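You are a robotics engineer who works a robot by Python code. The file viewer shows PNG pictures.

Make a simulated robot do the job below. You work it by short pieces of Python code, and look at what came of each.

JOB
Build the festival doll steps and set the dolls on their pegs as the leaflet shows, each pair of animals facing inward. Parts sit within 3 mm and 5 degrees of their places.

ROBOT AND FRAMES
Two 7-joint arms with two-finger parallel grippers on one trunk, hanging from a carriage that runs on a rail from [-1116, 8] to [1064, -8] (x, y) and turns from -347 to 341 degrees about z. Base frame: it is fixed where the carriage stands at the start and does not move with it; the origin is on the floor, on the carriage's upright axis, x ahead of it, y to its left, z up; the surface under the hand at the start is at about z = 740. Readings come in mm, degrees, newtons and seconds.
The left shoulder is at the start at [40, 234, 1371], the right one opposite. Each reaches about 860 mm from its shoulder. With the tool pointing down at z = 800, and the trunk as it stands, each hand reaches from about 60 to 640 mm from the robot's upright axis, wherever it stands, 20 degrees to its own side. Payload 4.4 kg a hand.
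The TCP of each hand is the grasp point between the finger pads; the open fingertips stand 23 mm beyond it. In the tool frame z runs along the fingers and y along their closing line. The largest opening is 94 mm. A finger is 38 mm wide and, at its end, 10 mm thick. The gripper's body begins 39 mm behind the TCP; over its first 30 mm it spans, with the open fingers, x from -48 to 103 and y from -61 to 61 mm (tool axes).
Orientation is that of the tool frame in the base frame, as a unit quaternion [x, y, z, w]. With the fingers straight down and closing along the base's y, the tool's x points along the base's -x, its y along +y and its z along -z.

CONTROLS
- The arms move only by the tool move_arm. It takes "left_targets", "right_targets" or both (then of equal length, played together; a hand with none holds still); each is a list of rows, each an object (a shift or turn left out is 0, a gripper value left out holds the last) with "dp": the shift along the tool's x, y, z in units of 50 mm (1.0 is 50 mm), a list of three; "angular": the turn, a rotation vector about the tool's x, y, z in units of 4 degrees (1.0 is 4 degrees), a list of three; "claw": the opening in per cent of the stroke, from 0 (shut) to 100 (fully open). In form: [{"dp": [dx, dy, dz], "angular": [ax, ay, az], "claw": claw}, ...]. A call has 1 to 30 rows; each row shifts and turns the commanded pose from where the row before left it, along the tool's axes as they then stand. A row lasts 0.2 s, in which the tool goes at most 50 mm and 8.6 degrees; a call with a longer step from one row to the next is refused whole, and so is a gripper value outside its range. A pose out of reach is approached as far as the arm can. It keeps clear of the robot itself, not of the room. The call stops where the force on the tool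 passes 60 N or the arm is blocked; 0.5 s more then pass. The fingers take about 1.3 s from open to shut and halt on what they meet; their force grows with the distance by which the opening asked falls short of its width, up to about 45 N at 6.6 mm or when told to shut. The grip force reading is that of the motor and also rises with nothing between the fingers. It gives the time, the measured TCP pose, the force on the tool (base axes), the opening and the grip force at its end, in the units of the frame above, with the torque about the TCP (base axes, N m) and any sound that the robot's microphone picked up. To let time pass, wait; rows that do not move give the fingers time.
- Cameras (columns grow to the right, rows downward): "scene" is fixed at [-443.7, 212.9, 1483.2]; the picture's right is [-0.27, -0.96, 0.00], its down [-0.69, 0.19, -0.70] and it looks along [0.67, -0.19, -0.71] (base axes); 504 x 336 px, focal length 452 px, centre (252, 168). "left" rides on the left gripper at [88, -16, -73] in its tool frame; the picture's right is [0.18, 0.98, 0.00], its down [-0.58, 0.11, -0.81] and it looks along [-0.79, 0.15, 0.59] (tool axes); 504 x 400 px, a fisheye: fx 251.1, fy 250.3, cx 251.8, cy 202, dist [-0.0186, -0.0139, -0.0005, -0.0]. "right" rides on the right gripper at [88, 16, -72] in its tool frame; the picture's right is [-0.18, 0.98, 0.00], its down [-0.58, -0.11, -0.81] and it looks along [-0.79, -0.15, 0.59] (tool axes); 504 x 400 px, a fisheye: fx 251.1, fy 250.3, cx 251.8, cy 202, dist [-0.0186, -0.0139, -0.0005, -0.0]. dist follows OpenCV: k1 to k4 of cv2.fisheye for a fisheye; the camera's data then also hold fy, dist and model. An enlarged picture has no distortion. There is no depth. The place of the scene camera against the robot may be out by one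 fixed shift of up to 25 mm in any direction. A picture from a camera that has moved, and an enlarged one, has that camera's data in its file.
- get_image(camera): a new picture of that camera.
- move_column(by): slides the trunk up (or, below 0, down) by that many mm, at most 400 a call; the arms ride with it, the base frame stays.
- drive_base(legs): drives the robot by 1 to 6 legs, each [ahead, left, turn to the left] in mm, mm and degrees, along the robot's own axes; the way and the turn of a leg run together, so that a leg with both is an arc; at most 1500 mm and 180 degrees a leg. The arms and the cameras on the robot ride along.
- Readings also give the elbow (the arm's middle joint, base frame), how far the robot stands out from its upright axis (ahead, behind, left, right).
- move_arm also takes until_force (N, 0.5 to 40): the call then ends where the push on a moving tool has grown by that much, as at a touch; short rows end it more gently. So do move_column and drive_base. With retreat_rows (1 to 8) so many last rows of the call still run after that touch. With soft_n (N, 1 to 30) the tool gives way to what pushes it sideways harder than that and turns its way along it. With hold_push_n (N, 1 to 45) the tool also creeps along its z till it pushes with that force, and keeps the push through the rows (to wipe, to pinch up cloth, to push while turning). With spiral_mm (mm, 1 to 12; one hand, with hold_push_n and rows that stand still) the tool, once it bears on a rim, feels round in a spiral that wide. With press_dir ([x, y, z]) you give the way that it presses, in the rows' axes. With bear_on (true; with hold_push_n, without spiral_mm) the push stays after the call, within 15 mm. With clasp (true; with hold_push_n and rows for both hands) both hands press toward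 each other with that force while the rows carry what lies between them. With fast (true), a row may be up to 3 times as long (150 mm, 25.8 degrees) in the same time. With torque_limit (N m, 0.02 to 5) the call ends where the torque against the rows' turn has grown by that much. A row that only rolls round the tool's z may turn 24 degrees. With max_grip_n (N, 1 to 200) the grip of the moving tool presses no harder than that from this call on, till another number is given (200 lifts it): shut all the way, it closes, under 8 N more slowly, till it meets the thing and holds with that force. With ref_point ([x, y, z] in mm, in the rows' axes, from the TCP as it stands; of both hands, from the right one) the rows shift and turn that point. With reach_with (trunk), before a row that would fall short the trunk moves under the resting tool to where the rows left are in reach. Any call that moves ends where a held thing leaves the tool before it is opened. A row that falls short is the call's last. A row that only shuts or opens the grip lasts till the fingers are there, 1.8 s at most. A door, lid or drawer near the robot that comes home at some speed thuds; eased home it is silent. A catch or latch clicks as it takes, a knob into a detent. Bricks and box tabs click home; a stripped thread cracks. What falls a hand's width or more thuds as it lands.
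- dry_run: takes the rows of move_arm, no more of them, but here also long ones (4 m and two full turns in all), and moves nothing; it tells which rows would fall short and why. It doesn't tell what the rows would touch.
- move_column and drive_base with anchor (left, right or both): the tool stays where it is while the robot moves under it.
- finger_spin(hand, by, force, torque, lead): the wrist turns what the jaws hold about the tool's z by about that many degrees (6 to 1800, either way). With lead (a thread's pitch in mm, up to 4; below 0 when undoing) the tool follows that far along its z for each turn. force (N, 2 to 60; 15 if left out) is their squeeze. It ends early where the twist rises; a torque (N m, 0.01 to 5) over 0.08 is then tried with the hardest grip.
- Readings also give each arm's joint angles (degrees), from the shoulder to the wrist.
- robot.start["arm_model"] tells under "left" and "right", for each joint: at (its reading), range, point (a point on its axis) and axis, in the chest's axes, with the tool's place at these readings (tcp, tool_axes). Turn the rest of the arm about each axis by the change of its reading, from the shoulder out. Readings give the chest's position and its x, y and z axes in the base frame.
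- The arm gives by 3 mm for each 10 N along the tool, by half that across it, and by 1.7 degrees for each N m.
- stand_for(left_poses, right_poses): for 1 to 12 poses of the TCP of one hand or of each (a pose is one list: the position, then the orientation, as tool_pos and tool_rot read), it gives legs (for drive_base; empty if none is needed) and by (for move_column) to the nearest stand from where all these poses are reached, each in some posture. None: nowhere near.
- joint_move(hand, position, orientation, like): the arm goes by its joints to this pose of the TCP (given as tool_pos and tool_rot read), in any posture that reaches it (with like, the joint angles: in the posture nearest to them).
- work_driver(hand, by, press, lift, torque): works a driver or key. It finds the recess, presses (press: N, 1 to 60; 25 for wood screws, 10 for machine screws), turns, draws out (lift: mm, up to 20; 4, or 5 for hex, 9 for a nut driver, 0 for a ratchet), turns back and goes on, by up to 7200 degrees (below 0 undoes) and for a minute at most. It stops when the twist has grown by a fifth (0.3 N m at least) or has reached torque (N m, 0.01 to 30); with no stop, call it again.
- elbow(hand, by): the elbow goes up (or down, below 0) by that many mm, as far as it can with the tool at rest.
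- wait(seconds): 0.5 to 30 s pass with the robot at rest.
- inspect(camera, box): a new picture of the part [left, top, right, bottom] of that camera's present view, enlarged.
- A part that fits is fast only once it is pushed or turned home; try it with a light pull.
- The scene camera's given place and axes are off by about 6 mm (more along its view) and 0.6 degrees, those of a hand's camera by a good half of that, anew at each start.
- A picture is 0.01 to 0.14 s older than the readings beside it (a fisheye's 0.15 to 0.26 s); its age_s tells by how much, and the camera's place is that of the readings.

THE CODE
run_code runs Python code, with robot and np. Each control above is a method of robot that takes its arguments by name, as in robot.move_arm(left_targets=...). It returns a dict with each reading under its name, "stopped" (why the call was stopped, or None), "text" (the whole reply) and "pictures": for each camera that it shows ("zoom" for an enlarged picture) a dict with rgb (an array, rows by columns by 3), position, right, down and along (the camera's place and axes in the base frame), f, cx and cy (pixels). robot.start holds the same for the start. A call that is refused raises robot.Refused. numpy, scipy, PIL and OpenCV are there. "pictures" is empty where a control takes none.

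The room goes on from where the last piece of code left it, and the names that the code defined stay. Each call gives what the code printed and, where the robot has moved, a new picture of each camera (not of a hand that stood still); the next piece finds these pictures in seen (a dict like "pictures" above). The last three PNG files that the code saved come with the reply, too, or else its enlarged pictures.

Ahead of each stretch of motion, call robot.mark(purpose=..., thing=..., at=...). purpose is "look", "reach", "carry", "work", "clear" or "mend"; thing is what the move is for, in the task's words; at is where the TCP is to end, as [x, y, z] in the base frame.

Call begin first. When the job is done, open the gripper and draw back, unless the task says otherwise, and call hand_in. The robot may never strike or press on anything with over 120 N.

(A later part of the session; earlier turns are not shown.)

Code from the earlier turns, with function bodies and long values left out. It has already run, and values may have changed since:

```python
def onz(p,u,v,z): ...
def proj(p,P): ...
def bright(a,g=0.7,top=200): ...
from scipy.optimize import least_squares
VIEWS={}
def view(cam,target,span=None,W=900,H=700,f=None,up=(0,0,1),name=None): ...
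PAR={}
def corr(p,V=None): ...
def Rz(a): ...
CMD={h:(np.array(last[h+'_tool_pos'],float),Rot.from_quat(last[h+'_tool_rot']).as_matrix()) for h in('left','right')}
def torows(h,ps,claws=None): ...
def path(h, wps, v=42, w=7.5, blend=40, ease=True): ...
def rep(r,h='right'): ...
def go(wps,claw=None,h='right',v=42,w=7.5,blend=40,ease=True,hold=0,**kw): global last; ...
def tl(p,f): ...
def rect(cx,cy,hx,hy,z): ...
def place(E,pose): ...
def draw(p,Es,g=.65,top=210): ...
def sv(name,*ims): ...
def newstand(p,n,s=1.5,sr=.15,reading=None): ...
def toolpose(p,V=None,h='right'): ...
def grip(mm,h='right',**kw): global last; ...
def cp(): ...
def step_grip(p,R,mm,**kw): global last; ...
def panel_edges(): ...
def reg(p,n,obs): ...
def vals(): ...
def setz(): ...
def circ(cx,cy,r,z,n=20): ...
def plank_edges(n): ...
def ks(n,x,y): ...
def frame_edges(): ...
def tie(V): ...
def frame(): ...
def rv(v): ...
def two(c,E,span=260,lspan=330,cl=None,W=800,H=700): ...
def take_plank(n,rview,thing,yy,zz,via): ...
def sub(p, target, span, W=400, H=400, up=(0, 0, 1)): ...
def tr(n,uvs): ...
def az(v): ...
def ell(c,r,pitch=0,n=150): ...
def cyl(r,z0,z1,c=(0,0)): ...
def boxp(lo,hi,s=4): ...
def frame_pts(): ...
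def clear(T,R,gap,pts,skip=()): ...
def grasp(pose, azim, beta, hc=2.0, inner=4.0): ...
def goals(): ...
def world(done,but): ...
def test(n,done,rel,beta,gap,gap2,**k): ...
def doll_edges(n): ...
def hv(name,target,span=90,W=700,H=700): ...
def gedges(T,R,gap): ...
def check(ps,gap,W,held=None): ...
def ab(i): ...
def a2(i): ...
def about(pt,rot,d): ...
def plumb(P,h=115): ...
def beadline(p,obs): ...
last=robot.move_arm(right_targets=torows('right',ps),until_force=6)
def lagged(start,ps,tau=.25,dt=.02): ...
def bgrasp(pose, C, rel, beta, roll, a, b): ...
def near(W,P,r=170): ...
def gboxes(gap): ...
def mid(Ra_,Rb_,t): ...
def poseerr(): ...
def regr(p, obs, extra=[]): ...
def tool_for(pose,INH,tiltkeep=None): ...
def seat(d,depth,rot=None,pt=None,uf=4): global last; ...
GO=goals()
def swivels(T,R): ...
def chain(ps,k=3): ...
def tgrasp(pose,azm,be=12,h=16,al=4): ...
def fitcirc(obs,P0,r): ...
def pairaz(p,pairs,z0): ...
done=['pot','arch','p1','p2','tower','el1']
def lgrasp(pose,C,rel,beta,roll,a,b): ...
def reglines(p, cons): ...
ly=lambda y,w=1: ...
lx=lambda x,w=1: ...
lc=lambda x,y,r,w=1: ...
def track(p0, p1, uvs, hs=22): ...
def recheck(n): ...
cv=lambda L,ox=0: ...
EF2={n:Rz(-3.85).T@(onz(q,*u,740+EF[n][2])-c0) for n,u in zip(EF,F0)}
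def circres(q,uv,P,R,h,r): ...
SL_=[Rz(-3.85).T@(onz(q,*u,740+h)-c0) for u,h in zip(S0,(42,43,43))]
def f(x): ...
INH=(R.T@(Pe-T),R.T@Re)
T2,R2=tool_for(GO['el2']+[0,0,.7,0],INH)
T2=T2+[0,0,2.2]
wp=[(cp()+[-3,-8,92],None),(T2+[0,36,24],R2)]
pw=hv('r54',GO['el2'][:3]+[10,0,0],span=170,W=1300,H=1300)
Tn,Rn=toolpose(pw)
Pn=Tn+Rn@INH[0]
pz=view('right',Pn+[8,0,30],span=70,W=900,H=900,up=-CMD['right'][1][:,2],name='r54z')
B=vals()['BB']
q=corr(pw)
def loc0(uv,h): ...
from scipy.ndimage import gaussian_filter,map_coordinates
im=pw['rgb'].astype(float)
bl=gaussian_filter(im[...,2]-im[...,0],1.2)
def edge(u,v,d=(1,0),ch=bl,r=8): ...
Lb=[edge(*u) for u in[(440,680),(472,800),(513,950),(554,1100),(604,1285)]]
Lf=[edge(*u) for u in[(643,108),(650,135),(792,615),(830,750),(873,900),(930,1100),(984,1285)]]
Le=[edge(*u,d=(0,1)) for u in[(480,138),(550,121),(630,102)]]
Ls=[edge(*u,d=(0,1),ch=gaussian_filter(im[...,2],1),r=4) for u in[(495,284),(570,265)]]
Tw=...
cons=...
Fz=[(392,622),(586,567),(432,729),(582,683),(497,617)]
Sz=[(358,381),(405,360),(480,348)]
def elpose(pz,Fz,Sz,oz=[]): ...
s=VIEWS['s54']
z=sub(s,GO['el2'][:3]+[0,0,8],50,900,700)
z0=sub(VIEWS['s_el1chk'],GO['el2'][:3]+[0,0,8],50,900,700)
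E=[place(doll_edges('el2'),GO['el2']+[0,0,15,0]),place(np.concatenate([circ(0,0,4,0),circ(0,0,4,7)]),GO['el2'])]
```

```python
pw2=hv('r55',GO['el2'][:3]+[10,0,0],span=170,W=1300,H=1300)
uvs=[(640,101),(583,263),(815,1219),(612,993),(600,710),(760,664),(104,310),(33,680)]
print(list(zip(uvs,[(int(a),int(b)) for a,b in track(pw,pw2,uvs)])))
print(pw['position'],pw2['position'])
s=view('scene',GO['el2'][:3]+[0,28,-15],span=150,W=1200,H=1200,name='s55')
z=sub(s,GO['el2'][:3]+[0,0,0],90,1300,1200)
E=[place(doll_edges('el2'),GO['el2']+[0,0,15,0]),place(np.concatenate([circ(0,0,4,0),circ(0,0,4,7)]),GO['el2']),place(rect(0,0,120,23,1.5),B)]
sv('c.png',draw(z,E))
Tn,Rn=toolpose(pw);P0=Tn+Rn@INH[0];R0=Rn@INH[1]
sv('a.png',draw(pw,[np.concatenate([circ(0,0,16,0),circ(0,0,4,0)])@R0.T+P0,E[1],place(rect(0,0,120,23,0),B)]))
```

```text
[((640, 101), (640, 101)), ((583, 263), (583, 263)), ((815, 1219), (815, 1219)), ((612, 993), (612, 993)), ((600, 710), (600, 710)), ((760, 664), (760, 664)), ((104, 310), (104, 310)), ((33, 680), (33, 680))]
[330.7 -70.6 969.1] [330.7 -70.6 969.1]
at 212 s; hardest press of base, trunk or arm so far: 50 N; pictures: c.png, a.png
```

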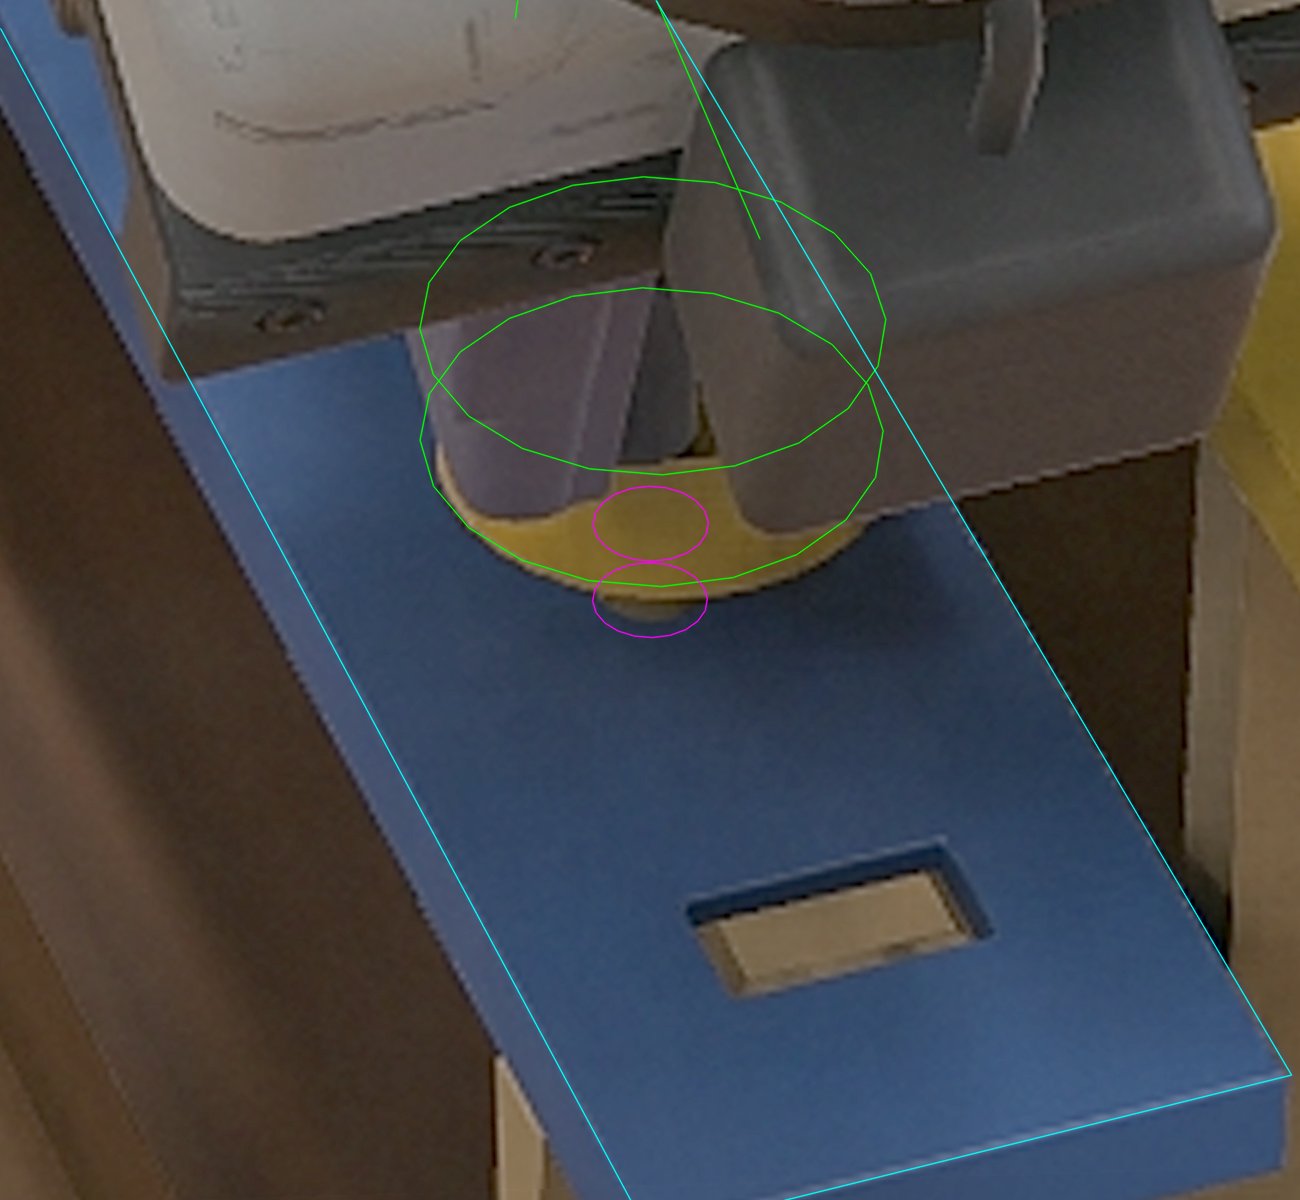

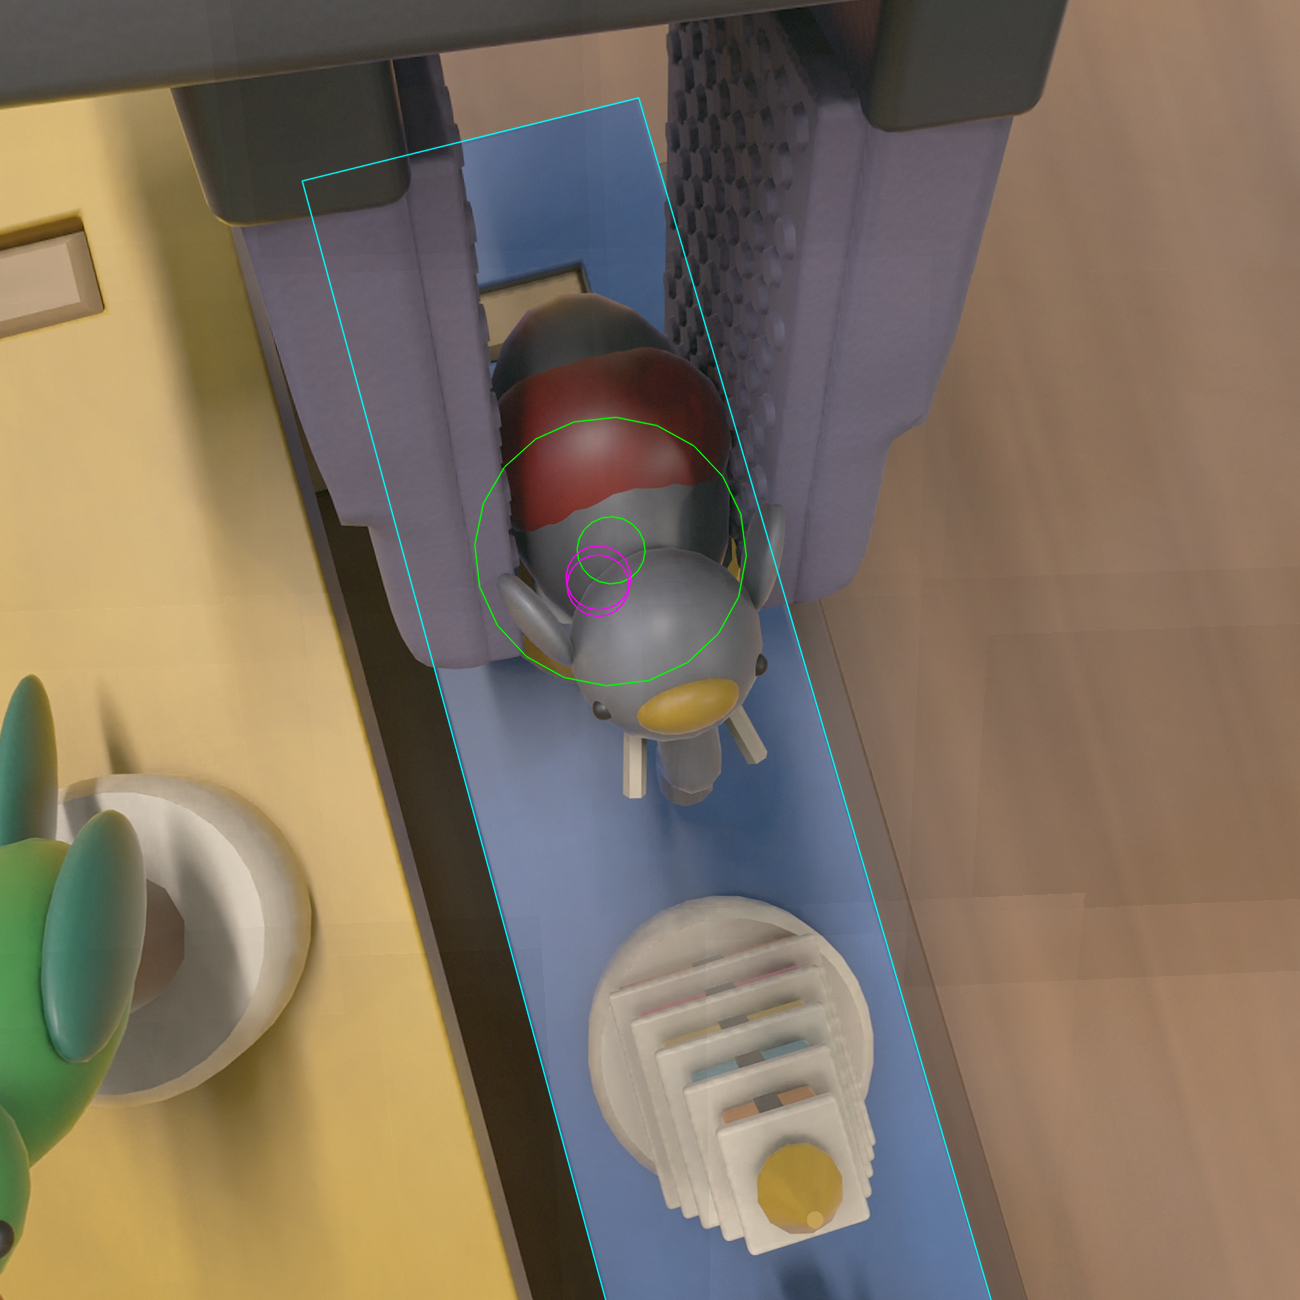

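```python
r=robot.get_image(camera='right');print({k:v for k,v in r['pictures']['right'].items() if k!='rgb'})
last=robot.wait(seconds=.5);rep(last)
pw2=hv('r55',GO['el2'][:3]+[10,0,0],span=170,W=1300,H=1300)
print(list(zip(uvs,[(int(a),int(b)) for a,b in track(pw,pw2,uvs)])))
print(pw['position'],pw2['position'])
s2=view('scene',GO['el2'][:3]+[0,28,-15],span=150,W=1200,H=1200,name='s56')
sv('c.png',*[draw(sub(s_,GO['el2'][:3]+[0,0,8],50,900,700),E) for s_ in(s,s2)])
```

```text
{'position': array([330.7, -70.6, 969.1]), 'right': array([-0.2, -1. , -0. ]), 'down': array([-0.9,  0.2,  0.4]), 'along': array([-0.4,  0.1, -0.9]), 'f': 251.1, 'cx': 251.8, 'cy': 202.0, 'fy': 250.3, 'dist': array([-0., -0., -0., -0.]), 'model': 'fisheye', 'age_s': 0.228}
t 212.4 pos [291.2 -59.3 861.5] cmd [292.3 -58.6 861.5] rot err [ 0.01 -0.11 -0.19] F [-0.5, -0.5, -1.1] Tq [-0.01, 0.03, 0.02] gap 21.1 12.8 stop None
   q [0.7, 21.7, -29.3, 103.4, 48.4, -99.1, 71.4] elbow [351.6, 248.2, 1012.1] ['hardest press of base, trunk or arm so far: 50 N', 'stops so far: 1']
[((640, 101), (648, 91)), ((583, 263), (602, 251)), ((815, 1219), (843, 1199)), ((612, 993), (632, 978)), ((600, 710), (601, 708)), ((760, 664), (762, 662)), ((104, 310), (129, 293)), ((33, 680), (62, 660))]
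[330.7 -70.6 969.1] [330.6 -70.3 969.3]
at 212 s; hardest press of base, trunk or arm so far: 50 N; pictures: scene, c.png
```

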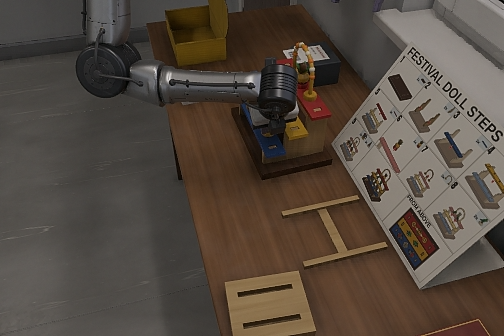

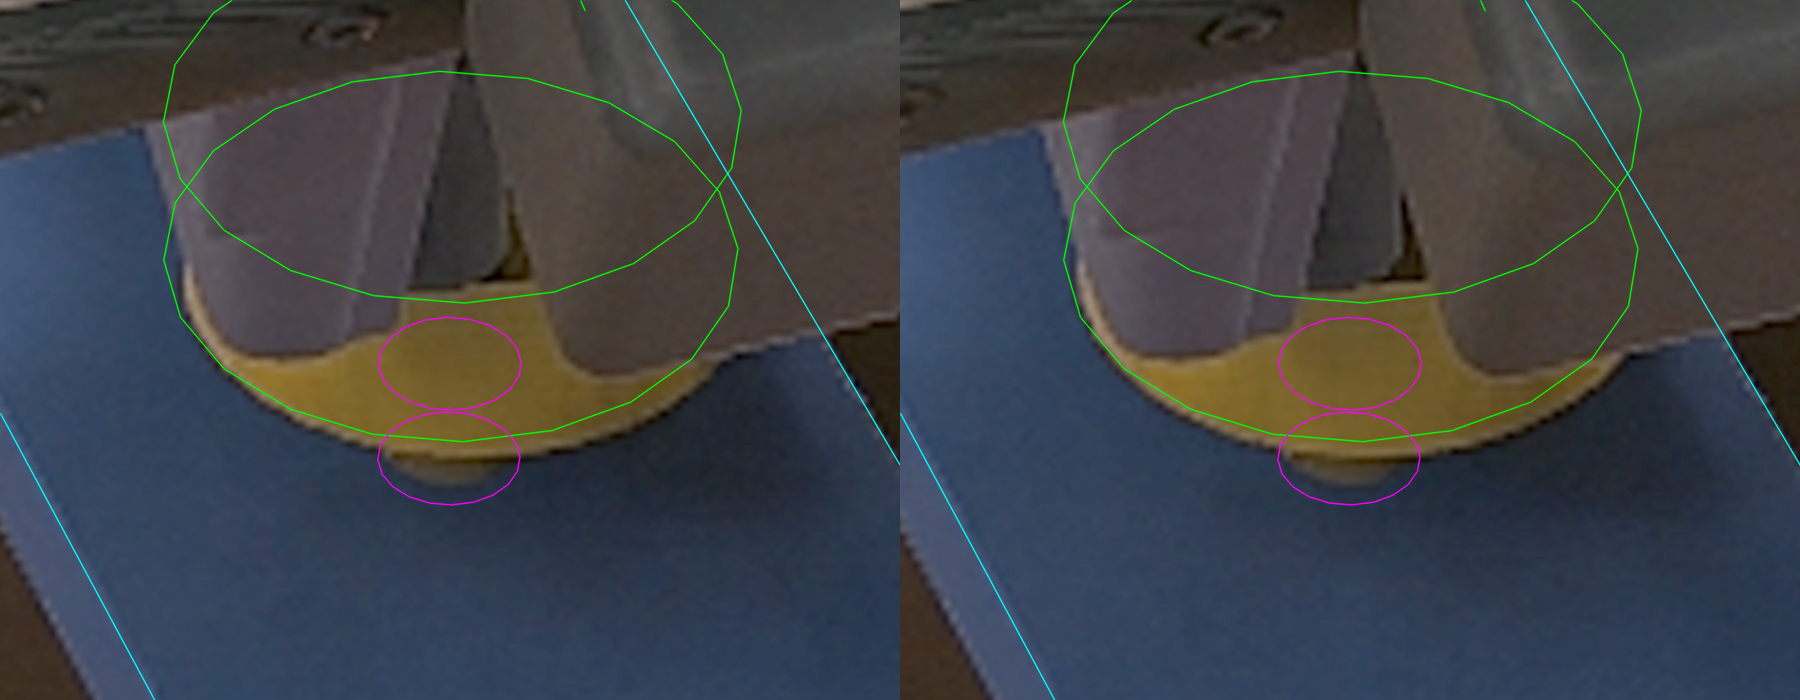

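```python
def autoreg(p):
    global bl
    im=p['rgb'].astype(float);bl=gaussian_filter(im[...,2]-im[...,0],1.2);ch2=gaussian_filter(im[...,2],1)
    for r_ in(22,8):
        q=corr(p);U=lambda x,y,h=0:proj(q,place(np.array([x,y,h],float),B))[0]
        cons=[(edge(*U(x,-23),ch=bl,r=r_),0,ly(-23.05)) for x in(-45,-35,-16,3,22)]+[(edge(*U(x,23),ch=bl,r=r_),0,ly(23.05)) for x in(-40,-29,-9,17,35)]
        cons+=[(edge(*U(-120,y),d=(0,1),ch=bl,r=r_),0,lx(-120.05)) for y in(5,11,18)]
        if r_==8:
            for a in(110,140,170,200,230,260,290):
                u=U(17*np.cos(np.radians(a)),17*np.sin(np.radians(a)),8.5);d=u-U(0,0,8.5);cons.append((edge(*u,d=d/np.linalg.norm(d),ch=bl),8.5,lc(0,0,17,.4)))
        loc=reglines(p,cons)
    Tn,Rn=toolpose(p);P0=Tn+Rn@INH[0];R0=Rn@INH[1]
    print('foot local',(Rz(B[3]).T@(P0-B[:3])).round(2).tolist(),'yaw',az(R0[:,0]),'up',R0[:,2].round(3).tolist())
    return P0,R0
P0,R0=autoreg(pw2)
sv('a.png',draw(pw2,[np.concatenate([circ(0,0,16,0),circ(0,0,4,0)]+[circ(l[0],l[1],.5,l[2]) for l in EF2.values()])@R0.T+P0,E[1],place(rect(0,0,120,23,0),B)]))
```

```text
reg [ 1.69  0.7  -2.58  0.01  0.01  0.26] [ 0.1  0.1 -0.  -0.1 -0.1  0.1  0.1  0.  -0.  -0.1 -0.  -0.  -0. ]
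reg [ 1.42  0.72 -2.9  -0.01 -0.05  0.27] [ 0.1  0.1  0.  -0.  -0.   0.1  0.  -0.  -0.1 -0.1 -0.  -0.  -0.  -0.1 -0.2  0.   0.   0.  -0.   0.2]
foot local [-58.98, -0.44, 15.09] yaw 1.8 up [-0.004, 0.0, 1.0]
at 212 s; hardest press of base, trunk or arm so far: 50 N; pictures: a.png
```

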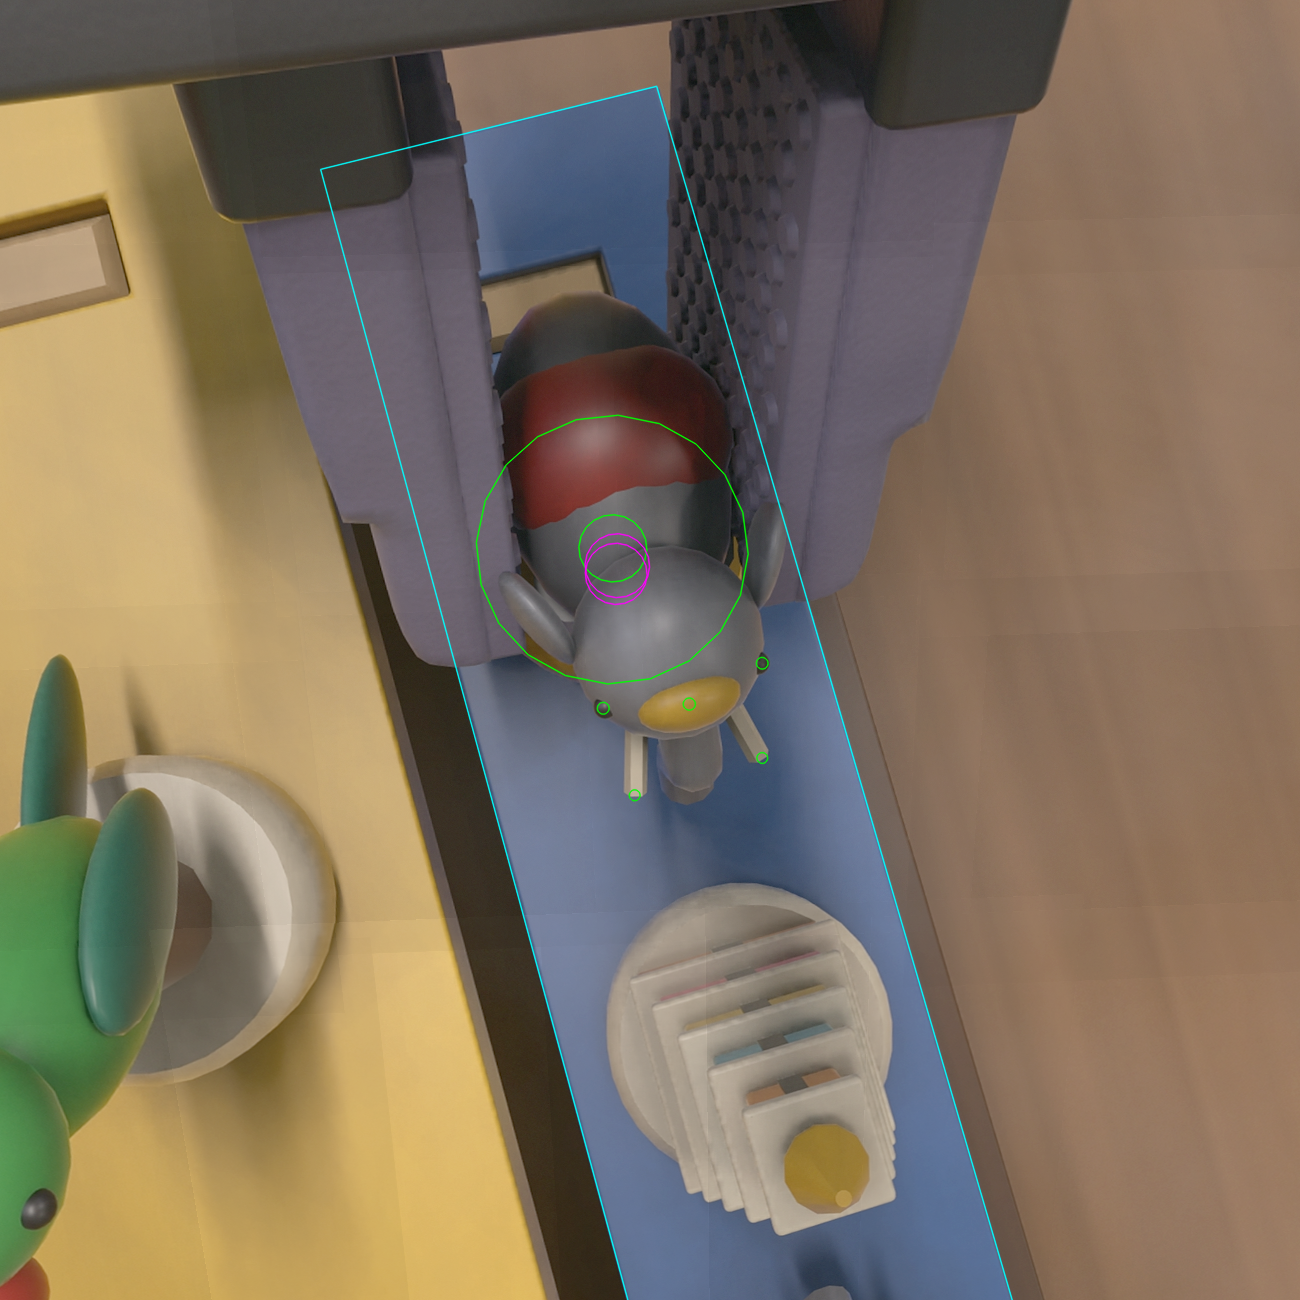

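```python
go([(cp()+[.9,.7,-5.5],None)],v=2.8,ease=False,until_force=4)
last=robot.wait(seconds=.5);rep(last)
pw3=hv('r56',GO['el2'][:3]+[10,0,0],span=170,W=1300,H=1300)
P0,R0=autoreg(pw3)
s2=view('scene',GO['el2'][:3]+[0,28,-15],span=110,W=1000,H=1000,name='s57')
E=[place(doll_edges('el2'),GO['el2']+[0,0,10,0]),place(np.concatenate([circ(0,0,4,1.5),circ(0,0,4,7.5)]),GO['el2'])]
sv('c.png',draw(sub(s2,GO['el2'][:3]+[0,0,8],50,900,700),E))
```

```text
t 213.3 pos [292.8 -59.4 856.8] cmd [293.2 -57.9 856. ] rot err [ 0.01 -0.11 -0.19] F [-0.2, 0.9, -1.2] Tq [-0.03, 0.03, 0.0] gap 21.1 12.3 stop None
   q [0.6, 21.6, -29.5, 102.7, 48.1, -98.4, 71.0] elbow [352.0, 251.0, 1017.0] ["right joints allow a turn about the tool's z of: [120.0, -260.0]", 'hardest press of base, trunk or arm so far: 50 N', 'stops so far: 1']
t 213.8 pos [292.7 -59.3 856.8] cmd [293.2 -57.9 856. ] rot err [ 0.01 -0.11 -0.19] F [-0.7, 0.4, -0.6] Tq [0.0, 0.03, 0.02] gap 21.1 12.3 stop None
   q [0.6, 21.6, -29.5, 102.7, 48.1, -98.5, 71.0] elbow [352.0, 251.0, 1017.0] ['hardest press of base, trunk or arm so far: 50 N', 'stops so far: 1']
reg [ 0.31 -0.43 -1.93  0.05  0.07  0.24] [ 0.   0.  -0.  -0.1 -0.1  0.1  0.1  0.  -0.1 -0.1  0.   0.  -0. ]
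reg [ 0.06 -0.39 -2.2   0.03  0.01  0.25] [ 0.1  0.1  0.  -0.  -0.   0.1  0.1 -0.  -0.  -0.1 -0.  -0.  -0.  -0.1 -0.2  0.   0.  -0.  -0.   0.1]
foot local [-58.14, -0.49, 10.11] yaw 1.8 up [-0.004, 0.001, 1.0]
at 214 s; hardest press of base, trunk or arm so far: 50 N; pictures: scene, right, c.png
```

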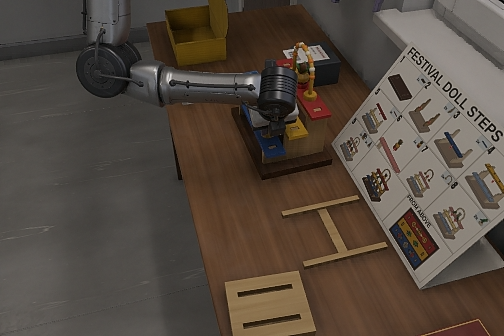

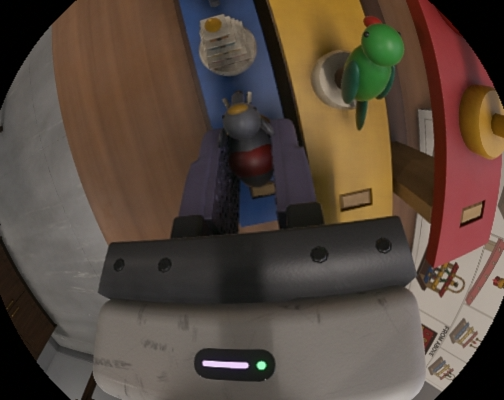

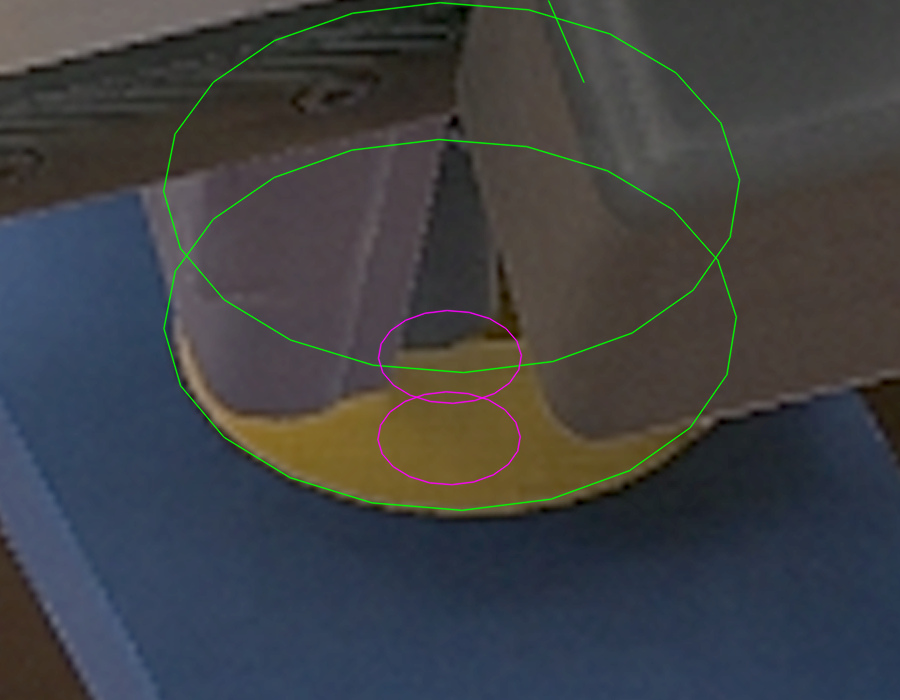

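```python
seat([0,.5,0],12.5,uf=8)
last=robot.wait(seconds=.5);rep(last)
pw4=hv('r57',GO['el2'][:3]+[10,0,0],span=170,W=1300,H=1300)
P0,R0=autoreg(pw4)
s2=view('scene',GO['el2'][:3]+[0,28,-15],span=110,W=1000,H=1000,name='s58')
E=[place(doll_edges('el2'),GO['el2']+[0,0,1.5,0])]
sv('c.png',draw(sub(s2,GO['el2'][:3]+[0,0,8],50,900,700),E))
sv('a.png',draw(pw4,[np.concatenate([circ(0,0,16,0),circ(0,0,4,0)]+[circ(l[0],l[1],.5,l[2]) for l in EF2.values()])@R0.T+P0,place(rect(0,0,120,23,0),B)]))
```

```text
t 215.6 pos [293.3 -58.6 848. ] cmd [293.2 -57.4 847.5] rot err [ 0.   -0.25 -0.19] F [-1.4, 0.1, 0.4] Tq [0.01, -0.01, 0.0] gap 21.1 12.0 stop stopped in row 6 (right hand): the force on the tool changed by as much as was asked; the commanded pose now lies on the row's line, as far along as the tool got
   q [0.5, 21.4, -29.7, 101.3, 47.8, -97.4, 70.1] elbow [354.6, 250.5, 1013.0] ["right joints allow a turn about the tool's z of: [130.0, -260.0]", 'hardest press of base, trunk or arm so far: 50 N', 'stops so far: 1', "stopped in row 6 (right hand): the force on the tool changed by as much as was asked; the commanded pose now lies on the row's line, as far along as the tool got"]
sank 8.799999999999955
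t 216.1 pos [293.4 -58.6 848. ] cmd [293.2 -57.4 847.5] rot err [ 0.01 -0.11 -0.19] F [0.0, 0.5, 0.5] Tq [-0.02, 0.01, 0.0] gap 21.1 12.6 stop None
   q [0.5, 21.4, -29.7, 101.4, 47.8, -97.4, 70.1] elbow [356.8, 249.7, 1012.8] ['hardest press of base, trunk or arm so far: 50 N', 'stops so far: 1']
reg [ 0.99  0.19 -2.07  0.02  0.07  0.28] [ 0.1  0.  -0.  -0.1 -0.1  0.1  0.1 -0.  -0.  -0.1 -0.  -0.   0. ]
reg [ 0.7   0.22 -2.38  0.   -0.    0.29] [ 0.1  0.1  0.  -0.  -0.   0.1  0.  -0.  -0.1 -0.1 -0.  -0.  -0.  -0.1 -0.2  0.   0.  -0.  -0.   0.1]
foot local [-57.82, 0.18, 2.14] yaw 1.8 up [-0.005, 0.001, 1.0]
at 216 s; hardest press of base, trunk or arm so far: 50 N; pictures: scene, right, c.png, a.png
```

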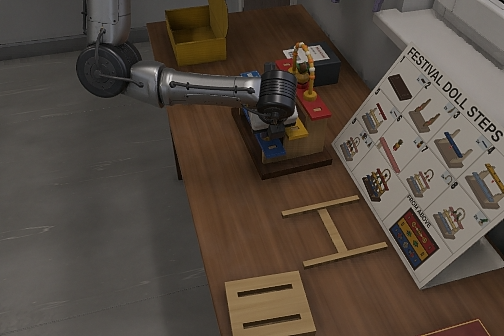

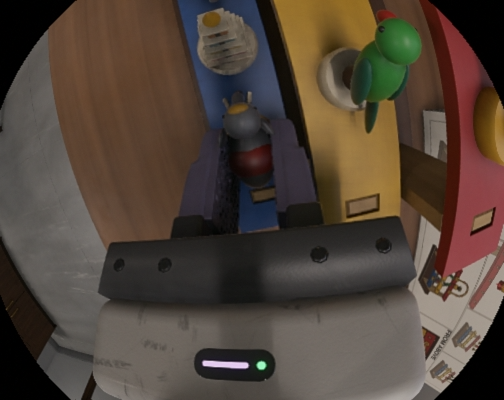

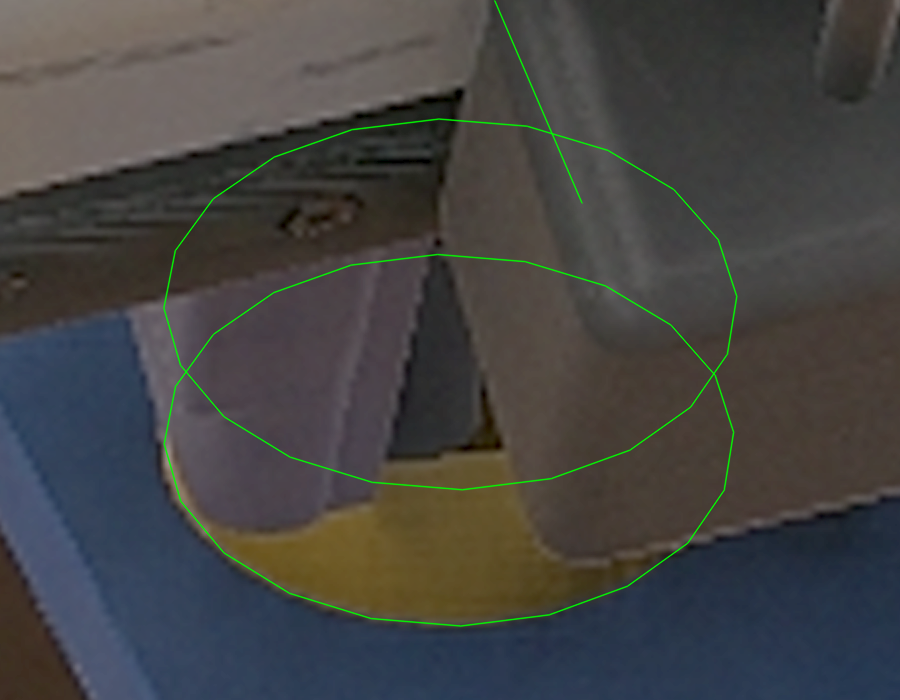

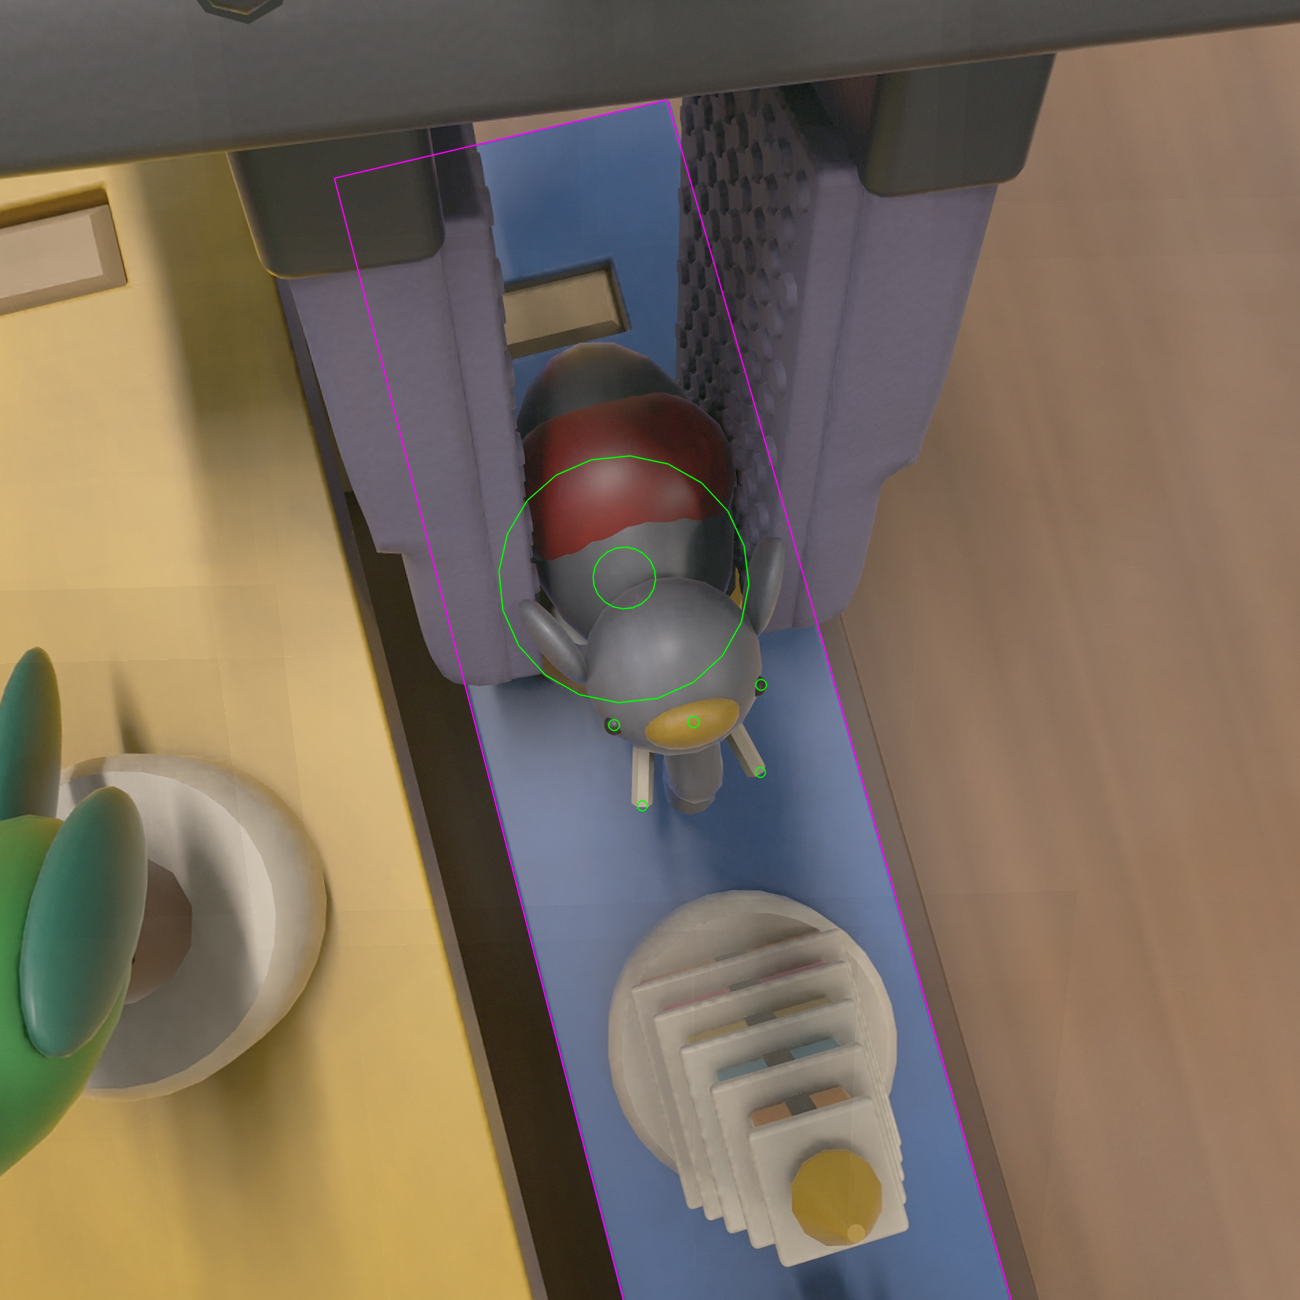

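```python
done.append('el2')
R=CMD['right'][1];out=cp()-40*R[:,2]+[-2,1.0,0];fin=np.array([285.,100,930])
W=world(done,None)
ps=path('right',[(out,None)],v=12);check(ps,28,W)
_c=CMD['right'];CMD['right']=(out,R);ps2=path('right',[(out+[-4,18,20],None),(fin,None)],v=40,blend=25);CMD['right']=_c
check(ps2,28,W);check(ps2[1:],50,W)
print(robot.dry_run(right_targets=torows('right',ps+ps2))['text'][:200])
```

```text
6 el2/f+:1 el2/f+:1 frame/f+:6 frame/f+:8 frame/f+:12 frame/f+:14
7 frame/f+:24 el2/f+:43 el2/f+:59 el2/f+:83 el2/f+:111 el2/f+:130 el2/f+:139
6 frame/f+:38 el2/f+:54 el2/f+:76 el2/f+:103 el2/f+:121 el2/f+:130
every row is in reach
at 216 s; hardest press of base, trunk or arm so far: 50 N; pictures: scene
```

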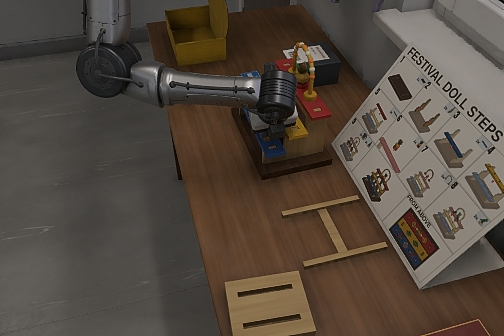

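```python
robot.mark(purpose='clear',thing='second elephant',at=fin.tolist())
grip(28)
go([(out,None)],v=12)
if not last['stopped']: go([(out+[-4,18,20],None),(fin,None)],v=40,blend=25,claw=94)
last=robot.wait(seconds=.5)
sF=view('scene',np.array([365,-85,835.]),span=330,W=1500,H=1500,name='sF')
pF=view('right',[365,-105,860],span=330,W=1500,H=1300,name='rF');newstand(pF,'rF',1)
sv('a.png',bright(sF['rgb'],.65,210));sv('b.png',bright(pF['rgb'],.65,210))
```

```text
t 216.7 pos [291.6 -59.6 848.5] cmd [293.2 -57.4 847.5] rot err [ 0.01 -0.11 -0.19] F [1.1, 0.5, 0.6] Tq [0.0, 0.02, 0.01] gap 28.0 0.2 stop None
   q [0.6, 21.4, -29.7, 101.2, 47.8, -97.4, 70.1] elbow [357.3, 249.6, 1016.2] ["right joints allow a turn about the tool's z of: [130.0, -260.0]", 'hardest press of base, trunk or arm so far: 50 N', 'stops so far: 1']
t 218.2 pos [271.5 -53.8 880.5] cmd [271.8 -53.  882.3] rot err [ 0.01 -0.11 -0.19] F [0.4, -0.8, 0.3] Tq [-0.03, 0.0, 0.0] gap 28.0 0.1 stop None
   q [2.2, 23.2, -27.3, 105.0, 51.0, -101.9, 71.8] elbow [337.1, 252.8, 1019.8] ["right joints allow a turn about the tool's z of: [110.0, -260.0]", 'hardest press of base, trunk or arm so far: 50 N', 'stops so far: 1']
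t 220.0 pos [283.3 100.  932.2] cmd [285. 100. 930.] rot err [-0.14 -0.35 -0.1 ] F [-0.9, -0.4, -0.4] Tq [-0.02, -0.01, 0.0] gap 94.1 0.1 stop None
   q [-15.6, 48.2, -18.7, 123.7, 65.9, -91.9, 72.5] elbow [326.3, 416.3, 1111.7] ["right joints allow a turn about the tool's z of: [110.0, -250.0]", 'hardest press of base, trunk or arm so far: 50 N', 'stops so far: 1']
at 221 s; hardest press of base, trunk or arm so far: 50 N; pictures: scene, right, a.png, b.png
```

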